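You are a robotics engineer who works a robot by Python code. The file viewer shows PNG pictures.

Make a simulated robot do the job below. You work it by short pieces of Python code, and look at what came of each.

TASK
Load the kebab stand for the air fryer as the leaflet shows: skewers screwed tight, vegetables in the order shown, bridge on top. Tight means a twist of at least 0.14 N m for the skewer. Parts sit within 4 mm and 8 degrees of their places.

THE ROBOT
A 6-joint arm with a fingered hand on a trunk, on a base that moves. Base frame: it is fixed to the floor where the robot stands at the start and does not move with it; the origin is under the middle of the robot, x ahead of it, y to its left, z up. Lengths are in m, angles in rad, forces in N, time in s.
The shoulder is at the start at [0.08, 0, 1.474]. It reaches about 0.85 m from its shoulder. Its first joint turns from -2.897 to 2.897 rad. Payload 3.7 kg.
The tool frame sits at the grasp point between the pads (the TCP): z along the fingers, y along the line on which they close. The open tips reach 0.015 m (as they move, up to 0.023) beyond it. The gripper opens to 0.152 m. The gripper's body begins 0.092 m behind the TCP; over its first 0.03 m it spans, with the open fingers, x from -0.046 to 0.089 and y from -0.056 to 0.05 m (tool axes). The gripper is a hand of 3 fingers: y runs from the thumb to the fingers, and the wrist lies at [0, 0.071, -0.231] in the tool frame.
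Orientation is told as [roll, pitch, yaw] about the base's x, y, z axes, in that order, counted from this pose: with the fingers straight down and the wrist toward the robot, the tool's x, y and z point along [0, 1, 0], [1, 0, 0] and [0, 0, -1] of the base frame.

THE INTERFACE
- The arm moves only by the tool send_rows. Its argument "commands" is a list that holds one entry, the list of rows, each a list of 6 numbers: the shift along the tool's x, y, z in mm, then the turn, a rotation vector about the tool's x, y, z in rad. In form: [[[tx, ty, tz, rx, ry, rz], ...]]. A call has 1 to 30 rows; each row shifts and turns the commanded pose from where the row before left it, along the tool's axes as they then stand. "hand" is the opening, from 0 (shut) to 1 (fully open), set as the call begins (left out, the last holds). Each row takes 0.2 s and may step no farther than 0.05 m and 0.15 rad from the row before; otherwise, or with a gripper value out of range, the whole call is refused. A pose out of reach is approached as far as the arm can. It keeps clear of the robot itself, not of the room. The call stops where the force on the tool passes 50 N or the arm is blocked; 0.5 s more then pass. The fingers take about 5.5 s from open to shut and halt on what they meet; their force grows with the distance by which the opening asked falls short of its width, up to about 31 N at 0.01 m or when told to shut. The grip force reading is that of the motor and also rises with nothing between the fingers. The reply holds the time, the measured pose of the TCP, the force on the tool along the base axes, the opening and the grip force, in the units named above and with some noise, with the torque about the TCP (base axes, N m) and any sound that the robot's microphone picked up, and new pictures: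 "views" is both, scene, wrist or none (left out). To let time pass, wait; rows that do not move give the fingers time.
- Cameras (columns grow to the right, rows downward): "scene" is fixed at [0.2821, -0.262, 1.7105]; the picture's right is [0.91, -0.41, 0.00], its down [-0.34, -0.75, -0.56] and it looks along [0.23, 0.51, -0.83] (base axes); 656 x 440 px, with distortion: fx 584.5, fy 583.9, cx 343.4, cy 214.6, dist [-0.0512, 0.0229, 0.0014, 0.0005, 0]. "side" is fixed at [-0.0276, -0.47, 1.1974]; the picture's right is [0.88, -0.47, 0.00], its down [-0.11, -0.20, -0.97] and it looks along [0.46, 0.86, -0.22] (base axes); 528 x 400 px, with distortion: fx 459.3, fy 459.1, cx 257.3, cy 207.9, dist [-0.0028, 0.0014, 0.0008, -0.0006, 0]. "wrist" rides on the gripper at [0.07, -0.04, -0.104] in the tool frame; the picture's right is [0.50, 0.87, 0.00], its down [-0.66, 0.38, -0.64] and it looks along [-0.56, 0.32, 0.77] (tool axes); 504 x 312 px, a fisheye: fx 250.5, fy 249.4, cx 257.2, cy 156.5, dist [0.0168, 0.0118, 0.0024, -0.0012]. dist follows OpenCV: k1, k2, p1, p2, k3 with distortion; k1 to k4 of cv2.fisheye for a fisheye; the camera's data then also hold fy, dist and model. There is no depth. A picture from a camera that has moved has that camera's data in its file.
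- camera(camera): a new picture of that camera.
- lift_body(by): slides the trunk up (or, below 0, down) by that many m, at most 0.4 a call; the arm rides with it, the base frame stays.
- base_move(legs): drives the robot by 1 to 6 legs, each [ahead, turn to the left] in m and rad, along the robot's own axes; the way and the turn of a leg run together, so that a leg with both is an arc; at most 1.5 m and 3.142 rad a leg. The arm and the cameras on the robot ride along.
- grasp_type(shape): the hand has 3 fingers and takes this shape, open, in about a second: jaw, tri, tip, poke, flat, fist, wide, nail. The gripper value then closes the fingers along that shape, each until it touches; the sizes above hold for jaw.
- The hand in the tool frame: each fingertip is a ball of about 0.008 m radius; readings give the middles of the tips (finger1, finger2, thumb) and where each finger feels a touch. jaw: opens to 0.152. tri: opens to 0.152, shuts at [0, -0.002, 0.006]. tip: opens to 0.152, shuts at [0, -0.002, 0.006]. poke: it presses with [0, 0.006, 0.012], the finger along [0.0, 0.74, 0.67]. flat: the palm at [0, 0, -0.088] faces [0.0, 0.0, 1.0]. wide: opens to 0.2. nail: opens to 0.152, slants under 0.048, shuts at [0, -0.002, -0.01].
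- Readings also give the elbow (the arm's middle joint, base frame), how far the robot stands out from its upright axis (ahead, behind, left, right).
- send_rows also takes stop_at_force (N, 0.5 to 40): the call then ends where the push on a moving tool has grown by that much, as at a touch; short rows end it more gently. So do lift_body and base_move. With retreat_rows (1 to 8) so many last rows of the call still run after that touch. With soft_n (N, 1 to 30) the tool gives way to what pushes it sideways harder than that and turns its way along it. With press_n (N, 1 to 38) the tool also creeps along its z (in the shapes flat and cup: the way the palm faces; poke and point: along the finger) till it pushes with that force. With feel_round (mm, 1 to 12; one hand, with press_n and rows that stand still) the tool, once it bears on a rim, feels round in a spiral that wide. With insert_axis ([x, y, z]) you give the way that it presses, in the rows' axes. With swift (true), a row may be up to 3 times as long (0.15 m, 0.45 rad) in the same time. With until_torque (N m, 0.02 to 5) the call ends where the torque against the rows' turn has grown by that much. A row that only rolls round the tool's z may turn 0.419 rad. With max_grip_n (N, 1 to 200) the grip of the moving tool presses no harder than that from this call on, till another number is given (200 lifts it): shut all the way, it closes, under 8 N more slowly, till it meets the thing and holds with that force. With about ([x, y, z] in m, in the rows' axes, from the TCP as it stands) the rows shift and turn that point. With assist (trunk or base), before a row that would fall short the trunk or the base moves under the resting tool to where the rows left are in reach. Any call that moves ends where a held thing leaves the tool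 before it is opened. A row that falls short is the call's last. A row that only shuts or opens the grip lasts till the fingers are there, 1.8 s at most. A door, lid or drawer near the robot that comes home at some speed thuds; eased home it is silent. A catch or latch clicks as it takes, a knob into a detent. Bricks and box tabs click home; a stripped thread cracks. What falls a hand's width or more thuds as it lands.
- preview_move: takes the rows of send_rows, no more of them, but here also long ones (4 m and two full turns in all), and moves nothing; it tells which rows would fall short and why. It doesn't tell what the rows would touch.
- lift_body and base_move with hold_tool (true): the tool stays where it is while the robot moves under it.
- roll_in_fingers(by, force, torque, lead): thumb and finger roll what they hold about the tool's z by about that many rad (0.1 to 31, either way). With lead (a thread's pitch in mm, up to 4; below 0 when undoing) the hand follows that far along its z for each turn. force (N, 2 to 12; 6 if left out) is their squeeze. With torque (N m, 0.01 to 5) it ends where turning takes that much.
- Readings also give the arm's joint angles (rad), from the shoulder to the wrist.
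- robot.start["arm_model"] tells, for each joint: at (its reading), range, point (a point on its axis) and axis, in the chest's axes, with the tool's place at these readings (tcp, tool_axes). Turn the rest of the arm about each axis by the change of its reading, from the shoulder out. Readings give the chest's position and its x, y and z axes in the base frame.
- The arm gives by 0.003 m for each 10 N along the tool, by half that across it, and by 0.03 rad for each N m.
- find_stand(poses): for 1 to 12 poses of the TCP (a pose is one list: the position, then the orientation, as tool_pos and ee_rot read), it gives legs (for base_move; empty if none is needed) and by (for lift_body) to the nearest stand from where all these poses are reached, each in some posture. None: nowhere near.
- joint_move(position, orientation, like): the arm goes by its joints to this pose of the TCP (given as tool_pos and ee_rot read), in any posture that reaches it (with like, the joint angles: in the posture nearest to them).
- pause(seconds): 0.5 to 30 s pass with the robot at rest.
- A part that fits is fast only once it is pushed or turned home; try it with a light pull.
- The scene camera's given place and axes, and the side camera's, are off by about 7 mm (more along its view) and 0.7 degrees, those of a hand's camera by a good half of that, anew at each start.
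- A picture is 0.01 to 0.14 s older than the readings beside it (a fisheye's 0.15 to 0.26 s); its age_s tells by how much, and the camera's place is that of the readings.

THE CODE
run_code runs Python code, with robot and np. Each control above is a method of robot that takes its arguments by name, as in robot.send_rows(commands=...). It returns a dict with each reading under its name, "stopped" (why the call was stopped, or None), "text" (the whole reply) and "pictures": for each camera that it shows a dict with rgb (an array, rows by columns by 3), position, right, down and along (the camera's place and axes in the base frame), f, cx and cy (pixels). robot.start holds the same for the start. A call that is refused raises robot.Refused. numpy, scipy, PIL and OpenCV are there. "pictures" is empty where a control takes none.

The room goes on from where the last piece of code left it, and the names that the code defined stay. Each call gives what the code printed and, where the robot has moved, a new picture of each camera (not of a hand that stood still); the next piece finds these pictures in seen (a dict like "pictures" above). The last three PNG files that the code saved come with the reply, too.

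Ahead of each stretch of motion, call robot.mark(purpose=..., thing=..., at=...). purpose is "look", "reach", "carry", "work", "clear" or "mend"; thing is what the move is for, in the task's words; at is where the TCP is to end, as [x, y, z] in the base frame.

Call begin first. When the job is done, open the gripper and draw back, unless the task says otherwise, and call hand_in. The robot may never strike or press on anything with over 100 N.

Request:
begin()

```text
The code runs in /workdir/runs/start0.
clock: 0.0
tool_pos: [0.0212, 0.4785, 1.0559]
ee_rot: [0.001, 0.002, 0.002]
wrist_force: [-0.1, 0.2, 0.4]
ft_torque: [-0.01, 0.01, 0.01]
grip_width: 0.152
grasp_force: 0.0
shape: jaw
fingertips: [[0.0733, 0.0423, 0.0065], [-0.0738, 0.0422, 0.0069], [0.0004, -0.0843, 0.0057]]
joint angles: [-1.546, 0.614, 0.0, 1.361, 0.744, -1.892, 1.82]
elbow: [0.0841, 0.226, 1.2151]
trunk travel left (down, up): [-0.835, 0.005]
robot x, y, heading: [-0.0014, -0.0004, -0.002]
stands out: [0.268, 0.268, 0.575, 0.304]
chest position: [0.0009, 0.0002, 1.4746]
chest axes: [[1.0, 0.0, 0.0], [0.0, 1.0, -0.0002], [0.0, 0.0002, 1.0]]
at 0 s; pictures: scene, wrist, side
```

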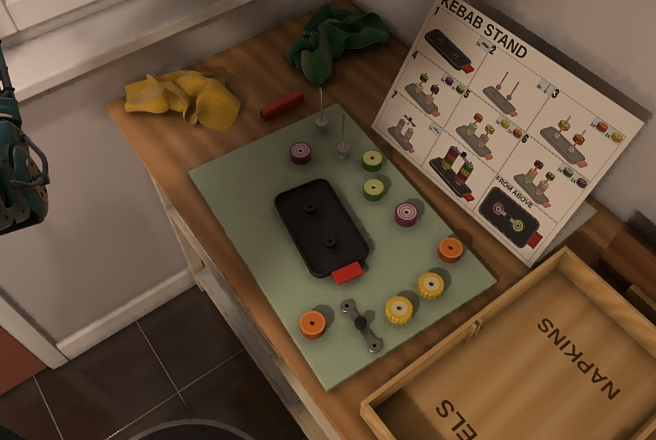

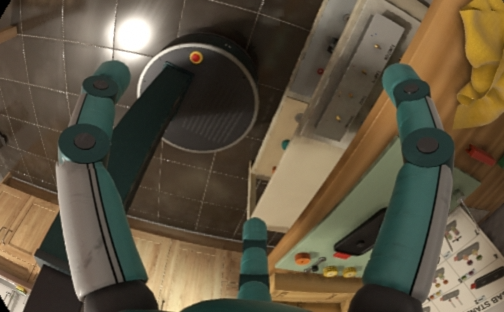

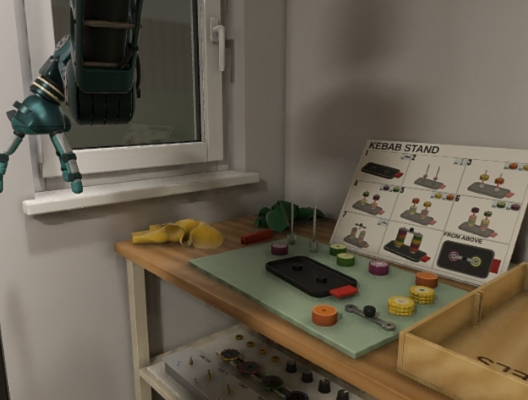

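```python
from PIL import Image
import cv2
print(robot.start.keys())
print(robot.start['text'])
print(robot.start['arm_model'])
P=robot.start['pictures']
for k,v in P.items():
    print(k,{a:b for a,b in v.items() if a!='rgb'}, v['rgb'].shape)
def crop(rgb,box,s,name):
    im=Image.fromarray(rgb).crop(box); im=im.resize((im.width*s,im.height*s),Image.LANCZOS); im.save(name)
crop(P['scene']['rgb'],(365,0,656,270),5,'leaf.png')
crop(P['side']['rgb'],(320,130,528,300),6,'leaf2.png')
crop(P['scene']['rgb'],(230,70,500,370),4,'mat.png')
```

```text
dict_keys(['stopped', 'text', 'clock', 'tool_pos', 'ee_rot', 'wrist_force', 'ft_torque', 'grip_width', 'grasp_force', 'shape', 'fingertips', 'joint angles', 'elbow', 'trunk travel left (down, up)', 'robot x, y, heading', 'stands out', 'chest position', 'chest axes', 'pictures', 'arm_model'])
clock: 0.0
tool_pos: [0.0212, 0.4785, 1.0559]
ee_rot: [0.001, 0.002, 0.002]
wrist_force: [-0.1, 0.2, 0.4]
ft_torque: [-0.01, 0.01, 0.01]
grip_width: 0.152
grasp_force: 0.0
shape: jaw
fingertips: [[0.0733, 0.0423, 0.0065], [-0.0738, 0.0422, 0.0069], [0.0004, -0.0843, 0.0057]]
joint angles: [-1.546, 0.614, 0.0, 1.361, 0.744, -1.892, 1.82]
elbow: [0.0841, 0.226, 1.2151]
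trunk travel left (down, up): [-0.835, 0.005]
robot x, y, heading: [-0.0014, -0.0004, -0.002]
stands out: [0.268, 0.268, 0.575, 0.304]
chest position: [0.0009, 0.0002, 1.4746]
chest axes: [[1.0, 0.0, 0.0], [0.0, 1.0, -0.0002], [0.0, 0.0002, 1.0]]
{'at': [-1.54584, 0.61348, 0.0, 1.36118, 0.74386, -1.89229, 1.8209], 'range': [[-2.86234, 2.86234], [-1.15192, 2.16421], [0.0, 0.0], [0.03491, 2.56563], [-2.86234, 2.86234], [-2.00713, 0.95993], [-3.00197, 3.00197]], 'point': [[0.08, -0.0003, 0.0983], [0.08, -0.0002, 0.0001], [0.0815, 0.0587, -0.0837], [0.0857, 0.2249, -0.2588], [0.0879, 0.3156, -0.2581], [0.092, 0.4792, -0.1881], [0.047, 0.4792, -0.2418]], 'axis': [[0.0, 0.0002, -1.0], [0.9997, -0.025, 0.0], [0.0, 0.0, 0.0], [0.9997, -0.025, 0.0], [0.023, 0.9192, 0.3931], [0.7423, 0.2477, -0.6226], [-0.6426, 0.0001, -0.7662]], 'slides': [False, False, False, False, False, False, False], 'tcp': [0.0214, 0.4793, -0.4187], 'tool_axes': [[-0.0001, 1.0, 0.0002], [1.0, 0.0001, 0.0002], [0.0002, 0.0002, -1.0]]}
scene {'position': array([ 0.2821, -0.262 ,  1.7105]), 'right': array([ 0.913 , -0.4079,  0.    ]), 'down': array([-0.3371, -0.7543, -0.5633]), 'along': array([ 0.2298,  0.5143, -0.8262]), 'f': 584.5, 'cx': 343.4, 'cy': 214.6, 'fy': 583.9, 'dist': array([-0.0512,  0.0229,  0.0014,  0.0005,  0.    ]), 'model': 'radial', 'age_s': 0.025} (440, 656, 3)
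wrist {'position': array([-0.0197,  0.549 ,  1.1577]), 'right': array([8.664e-01, 4.995e-01, 8.000e-04]), 'down': array([ 0.3819, -0.6634,  0.6434]), 'along': array([ 0.3219, -0.5571, -0.7655]), 'f': 250.5, 'cx': 257.2, 'cy': 156.5, 'fy': 249.4, 'dist': array([ 0.0168,  0.0118,  0.0024, -0.0012]), 'model': 'fisheye', 'age_s': 0.163} (312, 504, 3)
side {'position': array([-0.0276, -0.47  ,  1.1974]), 'right': array([ 0.8807, -0.4737,  0.    ]), 'down': array([-0.1064, -0.1978, -0.9745]), 'along': array([ 0.4616,  0.8582, -0.2246]), 'f': 459.3, 'cx': 257.3, 'cy': 207.9, 'fy': 459.1, 'dist': array([-0.0028,  0.0014,  0.0008, -0.0006,  0.    ]), 'model': 'radial', 'age_s': 0.047} (400, 528, 3)
at 0 s; pictures: leaf.png, leaf2.png, mat.png
```

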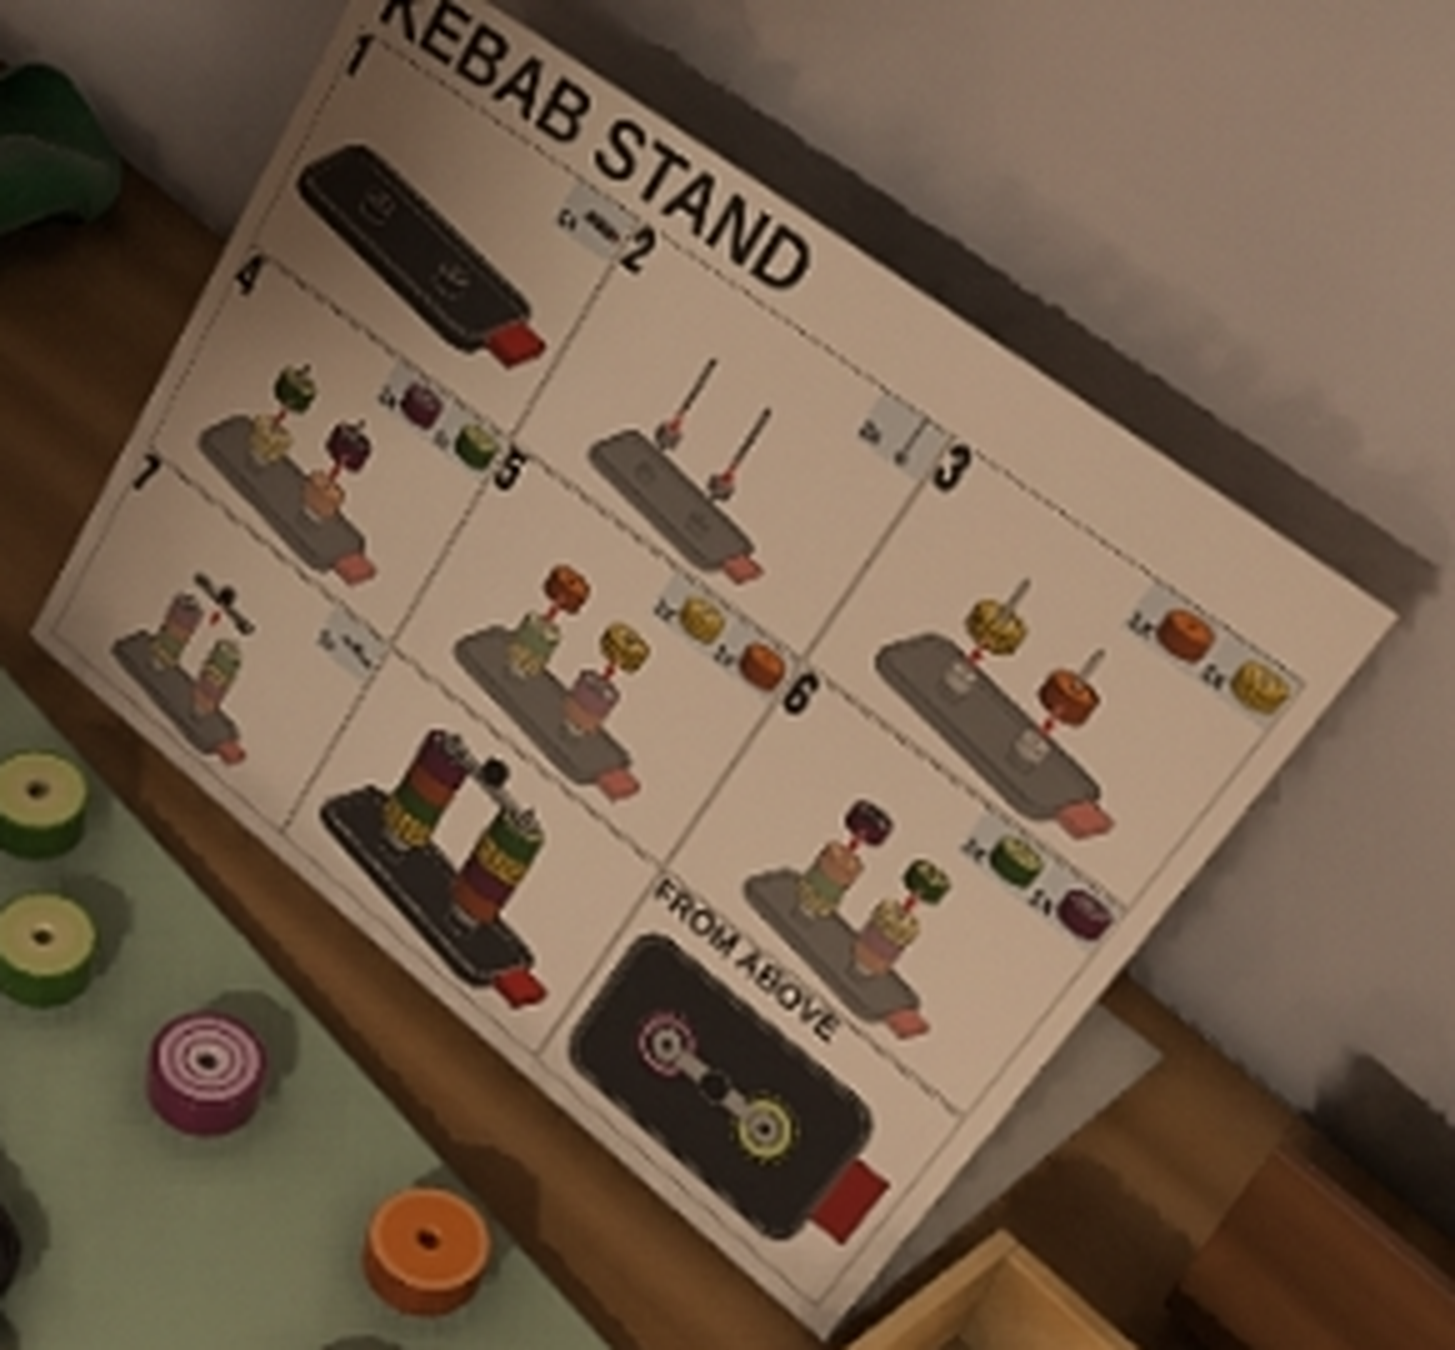

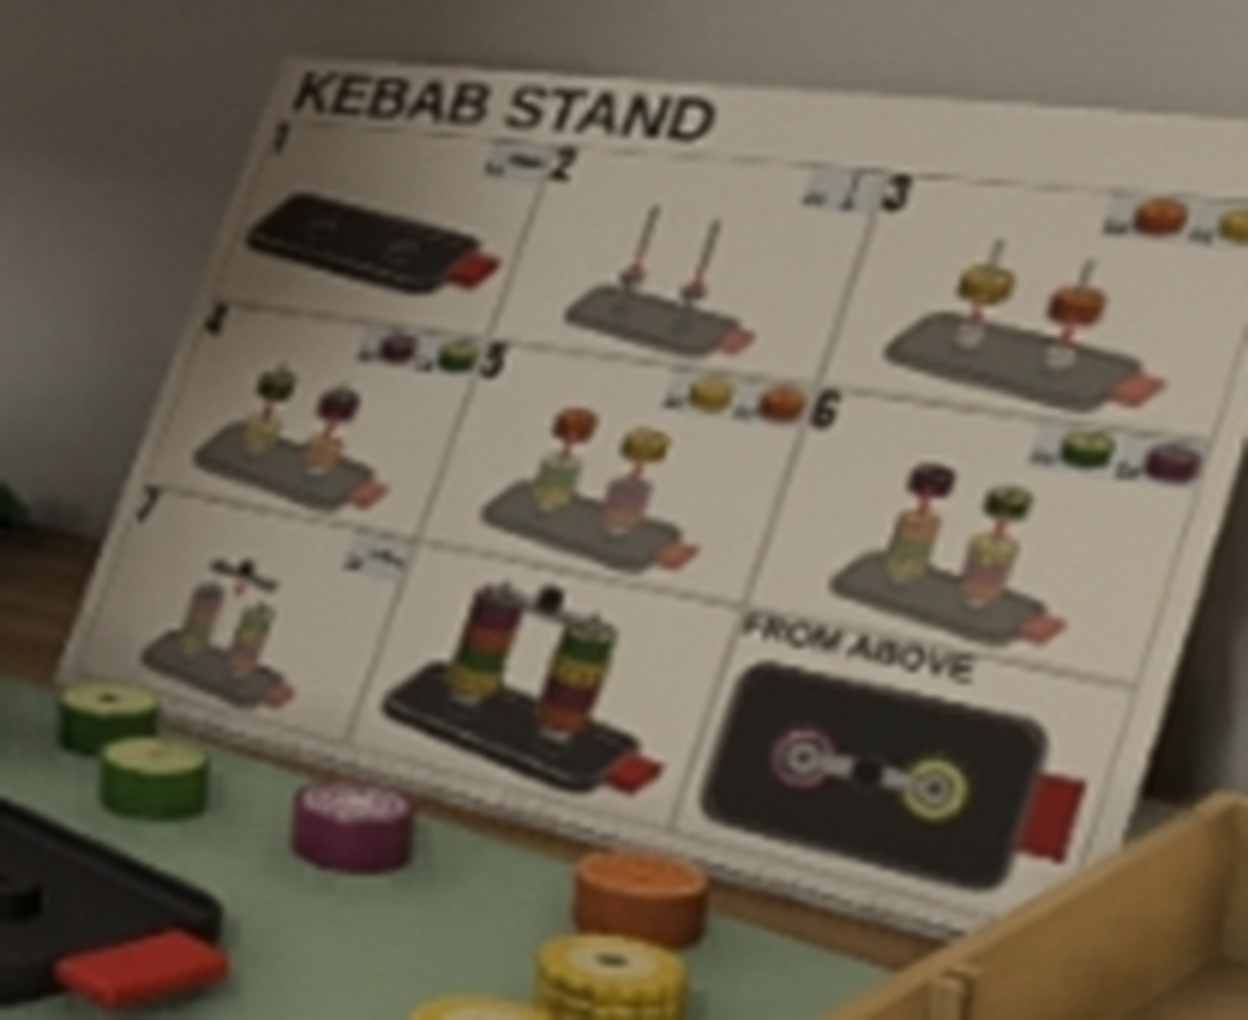

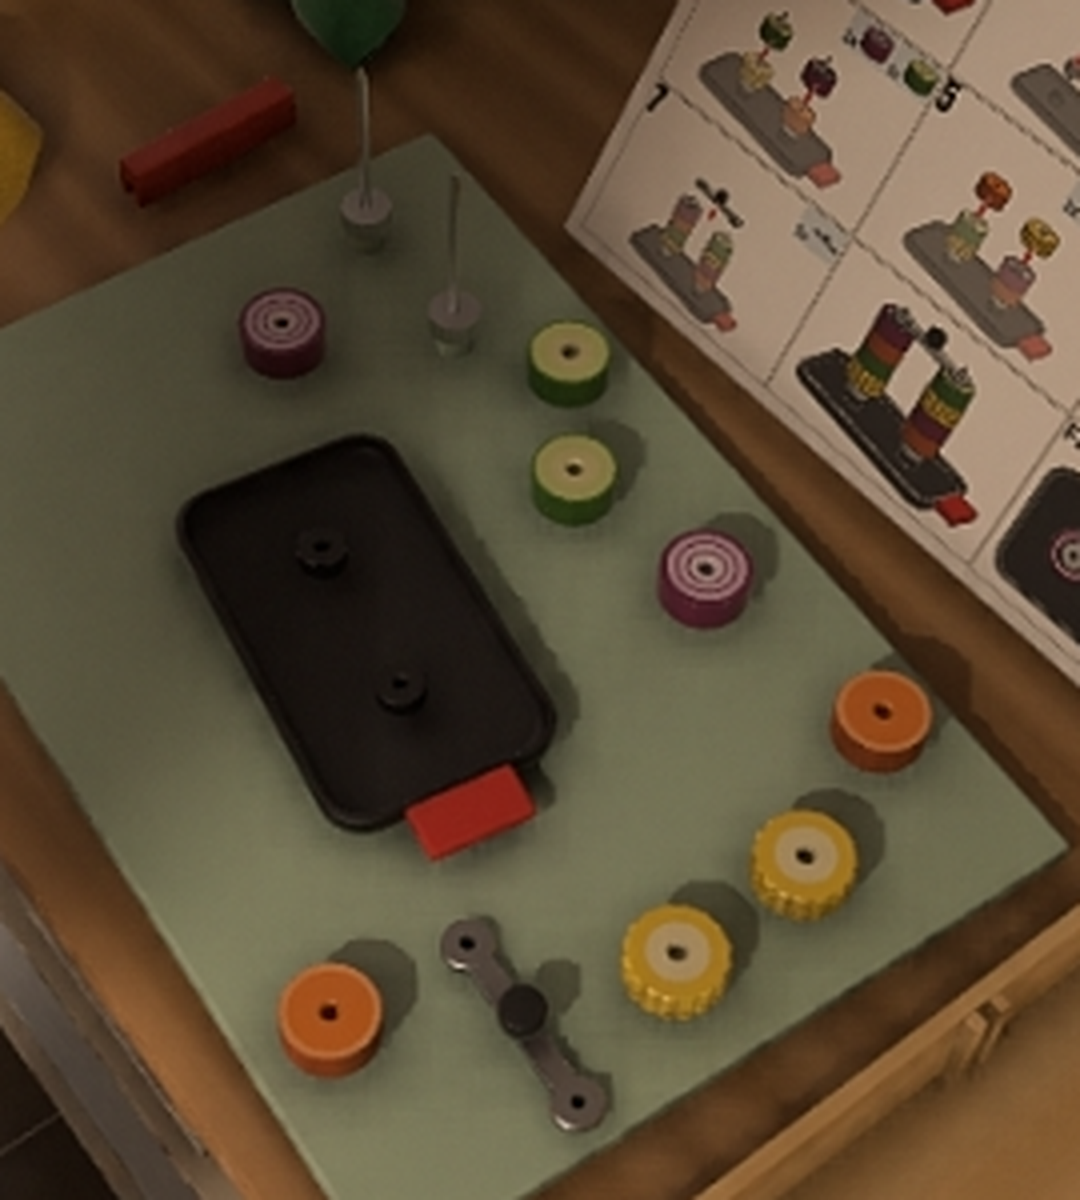

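```python
def avg(cam,n=8):
    L=[robot.camera(camera=cam)['pictures'][cam] for _ in range(n)]
    d=dict(L[-1]); d['rgbf']=np.mean([l['rgb'].astype(float) for l in L],0); d['rgb']=np.clip(d['rgbf']+.5,0,255).astype(np.uint8); return d
S0=avg('scene',12); D0=avg('side',12)
def crop(rgb,box,s,name,gamma=1.0,grid=10):
    from PIL import ImageDraw
    a=np.asarray(rgb).astype(np.float32)[box[1]:box[3],box[0]:box[2]]
    a=cv2.resize(a,None,fx=s,fy=s,interpolation=cv2.INTER_CUBIC)
    a=(np.clip(a/255,0,1)**gamma*255).astype(np.uint8)
    im=Image.fromarray(a); d=ImageDraw.Draw(im)
    if grid:
        for x in range((box[0]//grid+1)*grid,box[2],grid):
            X=(x-box[0]+.5)*s; d.line([(X,0),(X,8)],fill=(0,255,255)); d.text((X+2,8),str(x),fill=(0,255,255))
        for y in range((box[1]//grid+1)*grid,box[3],grid):
            Y=(y-box[1]+.5)*s; d.line([(0,Y),(8,Y)],fill=(0,255,255)); d.text((10,Y-5),str(y),fill=(0,255,255))
    if name: im.save(name)
    return im
crop(D0['rgbf'],(255,190,375,305),10,'a.png',0.7)
crop(S0['rgbf'],(280,80,390,180),11,'b.png',0.7)
crop(D0['rgbf'],(300,250,450,345),9,'c.png',0.7)
print(robot.camera(camera='side')['text'])
```

```text
taken
at 0 s; pictures: a.png, b.png, c.png
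```

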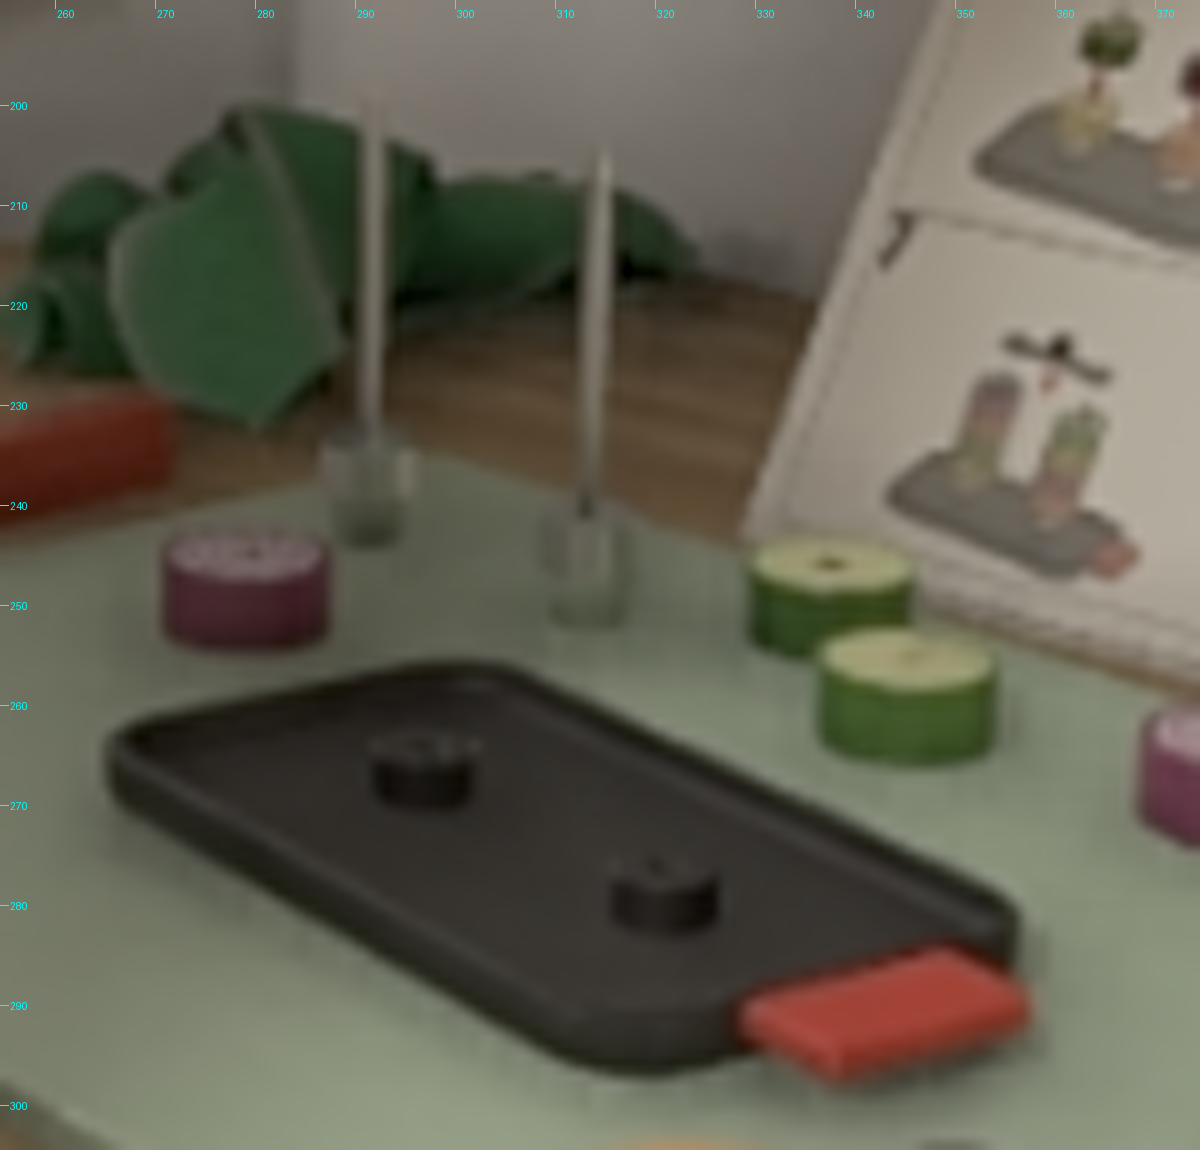

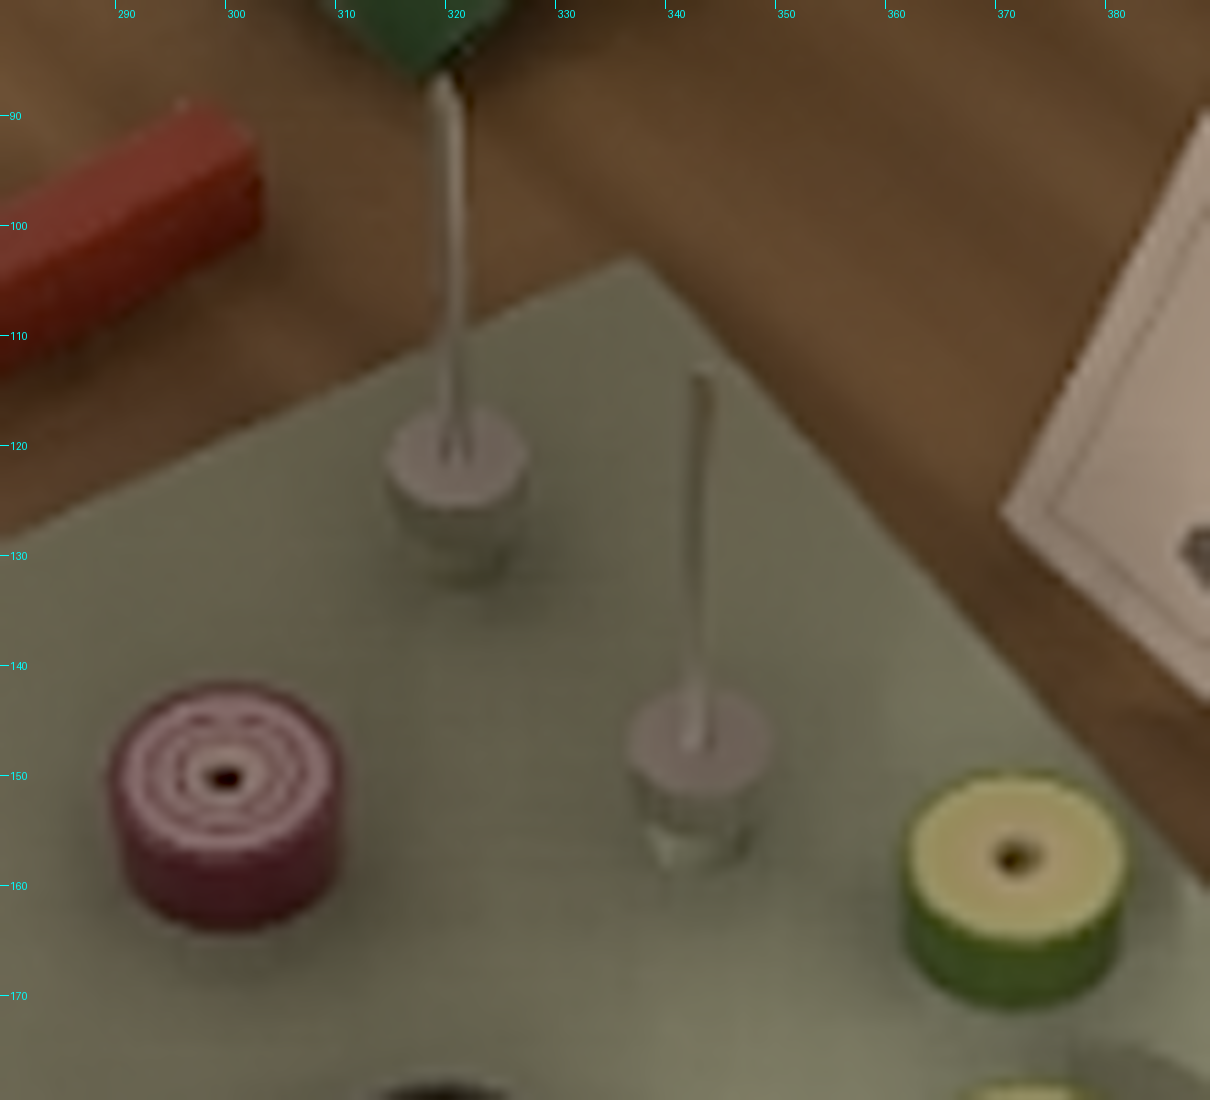

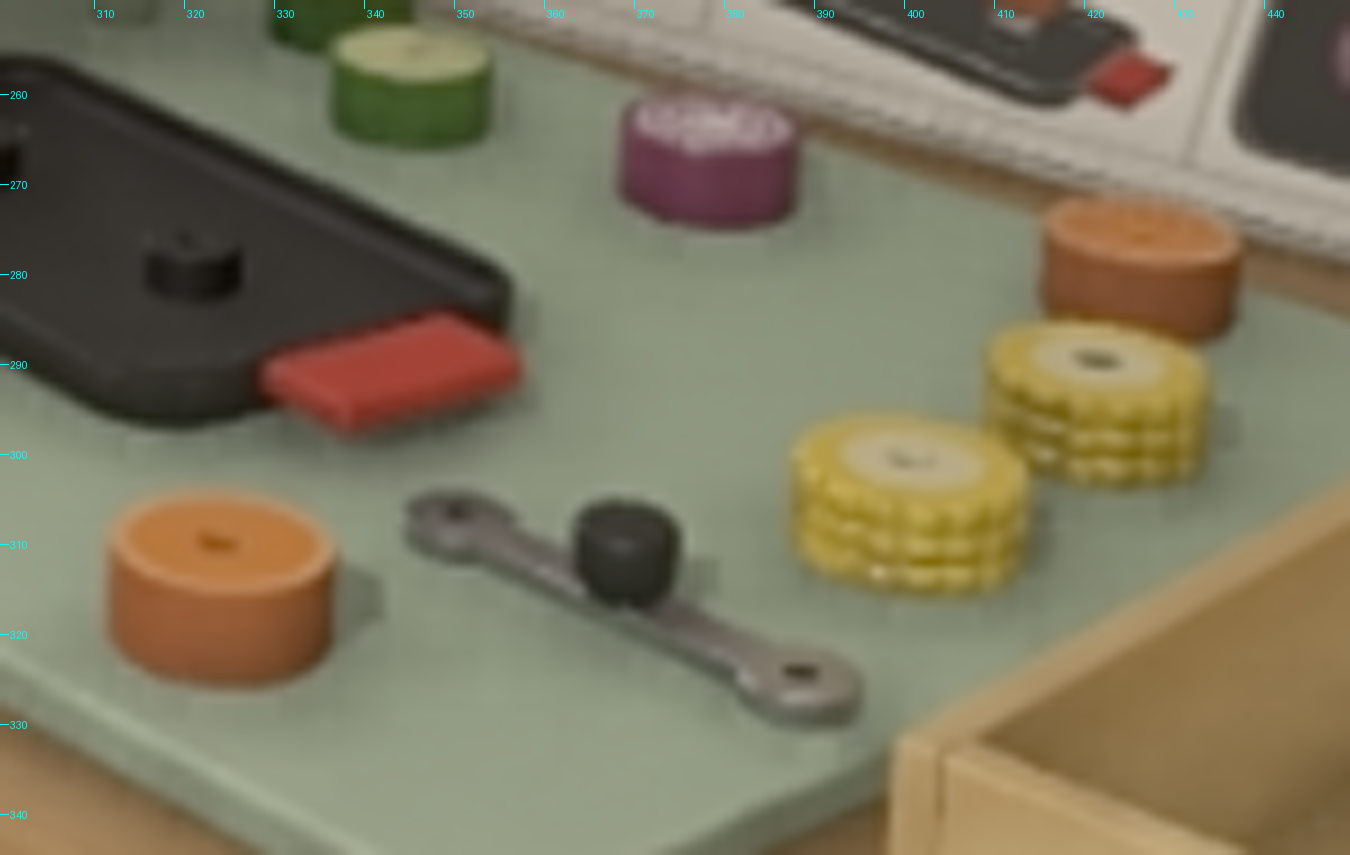

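```python
from scipy.spatial.transform import Rotation as Rot
from scipy.optimize import least_squares
np.set_printoptions(precision=4,suppress=True,linewidth=160)
def Kof(c): return np.array([[c['f'],0,c['cx']],[0,c['fy'],c['cy']],[0,0,1.]])
def Rof(c):
    R=np.array([c['right'],c['down'],c['along']],float).T
    u,s,vt=np.linalg.svd(R); return u@vt
def ray(c,uv):
    p=np.array(uv,float).reshape(1,1,2)
    if c['model']=='fisheye': n=cv2.fisheye.undistortPoints(p,Kof(c),np.array(c['dist'],float)).ravel()
    else: n=cv2.undistortPoints(p,Kof(c),np.array(c['dist'],float)).ravel()
    d=Rof(c)@np.array([n[0],n[1],1]); return d/np.linalg.norm(d)
def proj(c,X):
    X=np.atleast_2d(np.array(X,float)); Y=(X-c['position'])@Rof(c)
    k=c['dist']
    if c['model']=='fisheye':
        r=np.hypot(Y[:,0],Y[:,1])+1e-12; th=np.arctan2(r,Y[:,2]); td=th*(1+k[0]*th**2+k[1]*th**4+k[2]*th**6+k[3]*th**8)
        x=Y[:,0]/r*td; y=Y[:,1]/r*td
    else:
        a=Y[:,0]/Y[:,2]; b=Y[:,1]/Y[:,2]; r2=a*a+b*b; g=1+k[0]*r2+k[1]*r2**2+k[4]*r2**3
        x=a*g+2*k[2]*a*b+k[3]*(r2+2*a*a); y=b*g+k[2]*(r2+2*b*b)+2*k[3]*a*b
    o=np.stack([x*c['f']+c['cx'],y*c['fy']+c['cy']],1); return o[0] if len(o)==1 else o
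def onz(c,uv,z):
    d=ray(c,uv); return c['position']+d*(z-c['position'][2])/d[2]
def tri(obs):
    A=np.zeros((3,3)); b=np.zeros(3)
    for c,uv in obs:
        d=ray(c,uv); M=np.eye(3)-np.outer(d,d); A+=M; b+=M@c['position']
    X=np.linalg.solve(A,b); return X,[proj(c,X)-uv for c,uv in obs]
def dark(c,uv,r=3):
    g=c.get('rgbf',c['rgb']).astype(float).mean(2)
    u,v=uv
    for _ in range(3):
        ys,xs=np.mgrid[int(v)-r-1:int(v)+r+3,int(u)-r-1:int(u)+r+3]
        m=np.hypot(xs-u,ys-v)<=r; p=g[ys,xs]; bg=np.percentile(p[m],70); w=np.clip(bg*0.9-p,0,None)*m
        u=(w*xs).sum()/w.sum(); v=(w*ys).sum()/w.sum()
    return np.array([u,v])
sc={'onA':(300,150.2),'zuA':(371.8,157.4),'zuB':(373,187),'onB':(406,211.8),'caB':(450.2,247.4),'coB':(430.8,283.7),'coA':(398.6,307.8),'caA':(311.8,322.7),'br1':(346.2,305.3),'br2':(374,345),'bossF':(310,206.2),'bossN':(329.6,240.5)}
for k in sc:
    sc[k]=dark(S0,sc[k],3); print(k,sc[k])
sd={'onA':(279.3,244.8),'zuA':(337.6,245.8),'zuB':(345.4,255.2),'onB':(378.7,263.2),'caB':(426.4,275.3),'coB':(421.5,289.4),'coA':(400.9,300.8),'caA':(323.8,309.8),'br1':(350.4,306.4),'br2':(388.4,324.1),'bossF':(296.7,264.2),'bossN':(320.7,276.2),
 'sk1':(291.4,233.3),'sk2':(313,240.8),'sk1t':(292,199.5),'sk2t':(314.7,204),'matF':(355,353),'matL':(188.5,260.5),'matB':(298,235)}
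sc.update({'sk1':(321,121),'sk2':(343,147),'sk1t':(320,86),'sk2t':(343.3,112.7),'matF':(327.5,389.5),'matL':(188.5,171.5),'matB':(337,102.7)})
for k in sd:
    X,e=tri([(S0,sc[k]),(D0,sd[k])]); print(k,X,e)
crop(S0['rgbf'],(270,170,380,290),10,'b.png',0.45)
```

```text
onA [299.9333 150.4098]
zuA [371.8649 157.5512]
zuB [372.9462 186.9924]
onB [405.9333 211.8708]
caB [450.0217 247.5536]
coB [430.7272 283.6684]
coA [398.534  307.8247]
caA [311.7087 322.7551]
br1 [346.3006 305.3721]
br2 [373.9795 345.0692]
bossF [310.0469 206.1512]
bossN [329.3964 240.4328]
onA [0.5052 0.4234 0.8702] [array([3.1393, 1.0722]), array([-2.5196, -0.7683])]
zuA [0.6212 0.3519 0.8702] [array([3.3084, 1.2851]), array([-2.7697, -0.7327])]
zuB [0.5931 0.2887 0.8705] [array([3.5149, 1.3987]), array([-3.0465, -0.7978])]
onB [0.6224 0.2162 0.87  ] [array([3.7579, 1.6148]), array([-3.4221, -0.8278])]
caB [0.6566 0.1212 0.8694] [array([4.1309, 1.977 ]), array([-4.0566, -0.8799])]
coB [0.5936 0.075  0.8698] [array([3.9676, 1.9402]), array([-4.057 , -0.9231])]
coA [0.5273 0.0589 0.8685] [array([4.023 , 1.9325]), array([-4.1778, -1.032 ])]
caA [0.3926 0.093  0.8678] [array([3.3312, 1.3075]), array([-3.319 , -0.9552])]
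br1 [0.4562 0.1029 0.8557] [array([3.4109, 1.4443]), array([-3.4064, -0.9354])]
br2 [0.4676 0.0242 0.8553] [array([3.6754, 1.768 ]), array([-3.9847, -1.0578])]
bossF [0.4745 0.2998 0.8663] [array([2.9984, 1.0573]), array([-2.571 , -0.7517])]
bossN [0.4777 0.2198 0.8666] [array([3.38  , 1.2829]), array([-3.0528, -0.8601])]
sk1 [0.5681 0.4696 0.878 ] [array([3.1065, 1.0994]), array([-2.4385, -0.7246])]
sk2 [0.5798 0.3922 0.8775] [array([3.0597, 1.1254]), array([-2.4921, -0.6989])]
sk1t [0.5714 0.475  0.9635] [array([3.3859, 1.1985]), array([-2.5225, -0.755 ])]
sk2t [0.5814 0.3929 0.967 ] [array([3.627 , 1.3299]), array([-2.7989, -0.7806])]
matF [ 0.3756 -0.0067  0.8461] [array([3.3227, 1.5108]), array([-3.7399, -1.0977])]
matL [0.2998 0.4805 0.8478] [array([3.0064, 0.7666]), array([-2.3771, -0.8205])]
matB [0.6272 0.5284 0.8501] [array([2.8155, 1.0155]), array([-2.1962, -0.64  ])]
at 0 s; pictures: b.png
```

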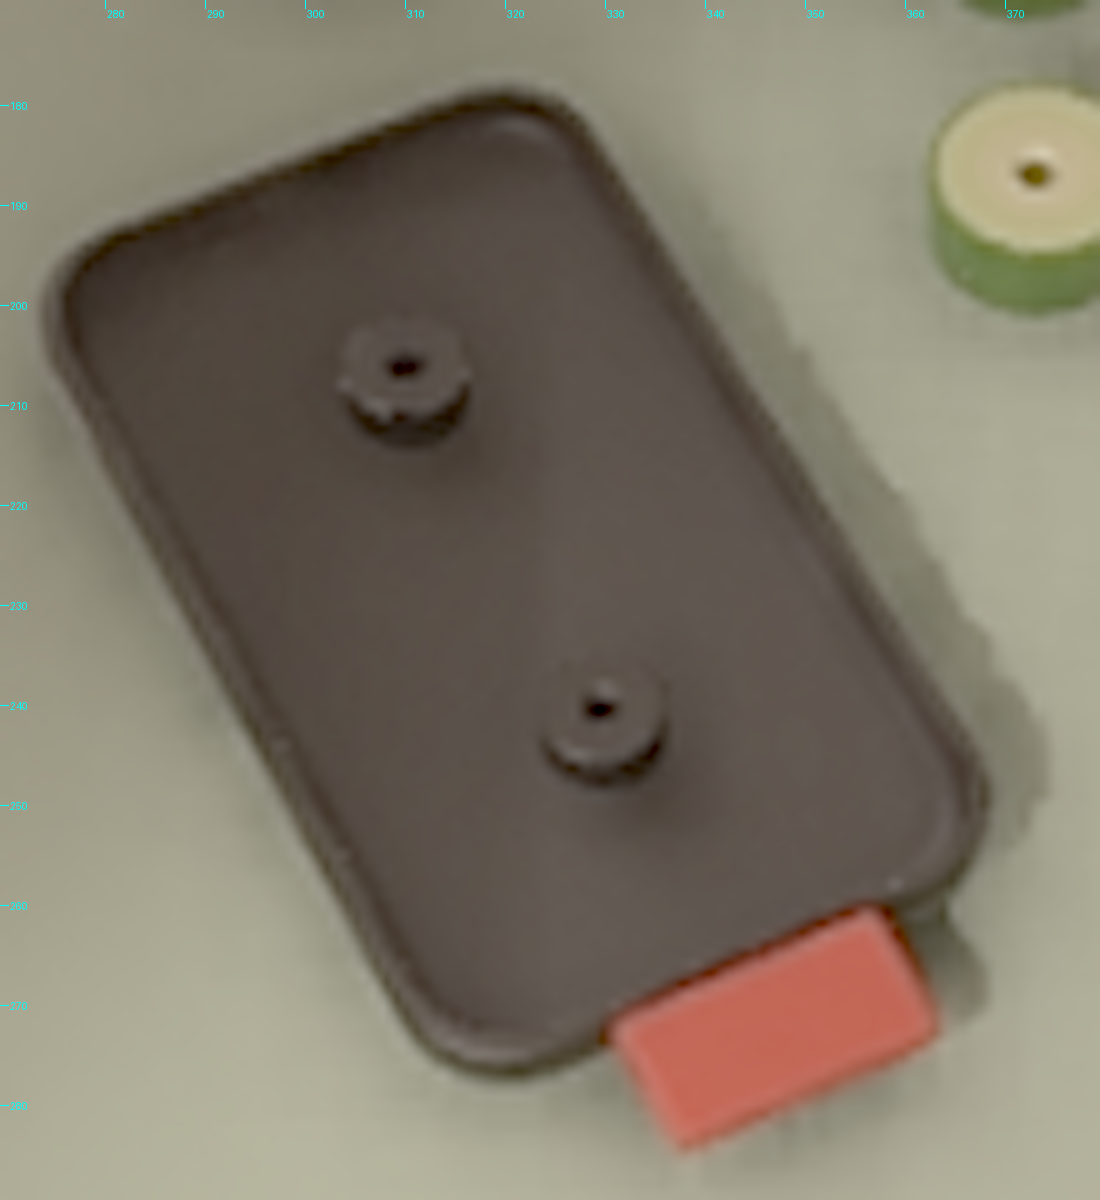

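```python
AM=robot.start['arm_model']
R0=np.array([[0,1,0],[1,0,0],[0,0,-1.]]).T
def Rtool(rpy): return Rot.from_euler('xyz',rpy).as_matrix()@R0
def fk(q,chest=np.array([0,0,1.4746]),head=0):
    R=np.eye(3); t=np.zeros(3); pts=[]
    for i in range(7):
        a=np.array(AM['axis'][i]); p=np.array(AM['point'][i])
        pts.append(R@p+t)
        if np.linalg.norm(a)<.5: continue
        Ri=Rot.from_rotvec(a/np.linalg.norm(a)*(q[i]-AM['at'][i])).as_matrix()
        t=t+R@(p-Ri@p); R=R@Ri
    H=Rot.from_euler('z',head).as_matrix()
    return H@(R@np.array(AM['tcp'])+t)+chest, H@R@np.array(AM['tool_axes']).T, np.array(pts)@H.T+chest
idx=[0,1,3,4,5,6]; lo=np.array(AM['range'])[idx,0]; hi=np.array(AM['range'])[idx,1]
def ik(p,R,q0,chest,head=0):
    def f(x):
        q=np.zeros(7); q[idx]=x; a,b,_=fk(q,chest,head); return np.r_[a-p,0.2*Rot.from_matrix(b@R.T).as_rotvec()]
    s=least_squares(f,np.clip(np.array(q0)[idx],lo+1e-4,hi-1e-4),bounds=(lo,hi)); q=np.zeros(7); q[idx]=s.x; return q,np.linalg.norm(s.fun)
for n,(a,b) in {'tabL':((106,104),(114,243)),'leafBL':((371,126),(329,243)),'leafTR':((644,123),None),'leafBR':((530,267),None),'tab2':((340,440),None),'box1':((361,405),(400,333)),'box2':((565,247),(525,262))}.items():
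    if b: print(n,tri([(S0,a),(D0,b)]))
    else: print(n,onz(S0,a,0.842),onz(S0,a,1.05))
for yaw in [0,1.57,3.14,-1.57,-2.4]:
    poses=[[0.568,0.47,0.877,0,0,yaw],[0.568,0.47,1.0,0,0,yaw],[0.657,0.121,0.86,0,0,yaw],[0.39,0.093,0.86,0,0,yaw],[0.475,0.3,1.0,0,0,yaw],[0.475,0.22,0.88,0,0,yaw]]
    print(yaw,robot.find_stand(poses=poses)['text'])
W0=avg('wrist',8)
crop(W0['rgbf'],(0,0,504,312),3,'a.png',0.8,20)
crop(D0['rgbf'],(0,80,120,210),9,'b.png',0.7)
```

```text
tabL (array([0.1877, 0.7443, 0.8331]), [array([2.1037, 0.4568]), array([-1.5432, -0.5656])])
leafBL (array([0.6656, 0.4441, 0.8454]), [array([3.488 , 1.3418]), array([-2.8347, -0.7752])])
leafTR [1.1774 0.2357 0.842 ] [0.963  0.1165 1.05  ]
leafBR [0.7696 0.0505 0.842 ] [ 0.6529 -0.0243  1.05  ]
tab2 [ 0.3598 -0.0759  0.842 ] [ 0.3412 -0.1205  1.05  ]
box1 (array([ 0.4041, -0.0608,  0.896 ]), [array([3.6604, 1.8859]), array([-4.294 , -1.1313])])
box2 (array([0.8166, 0.03  , 0.8983]), [array([5.2652, 2.7972]), array([-5.4805, -0.8031])])
0 legs: None
by: None
1.57 legs: None
by: None
3.14 legs: None
by: None
-1.57 legs: None
by: None
-2.4 legs: [[0.0, -1.571], [-0.15, 0.0], [0.0, 1.309]]
by: -0.2
at 0 s; pictures: scene, wrist, side, a.png, b.png
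```

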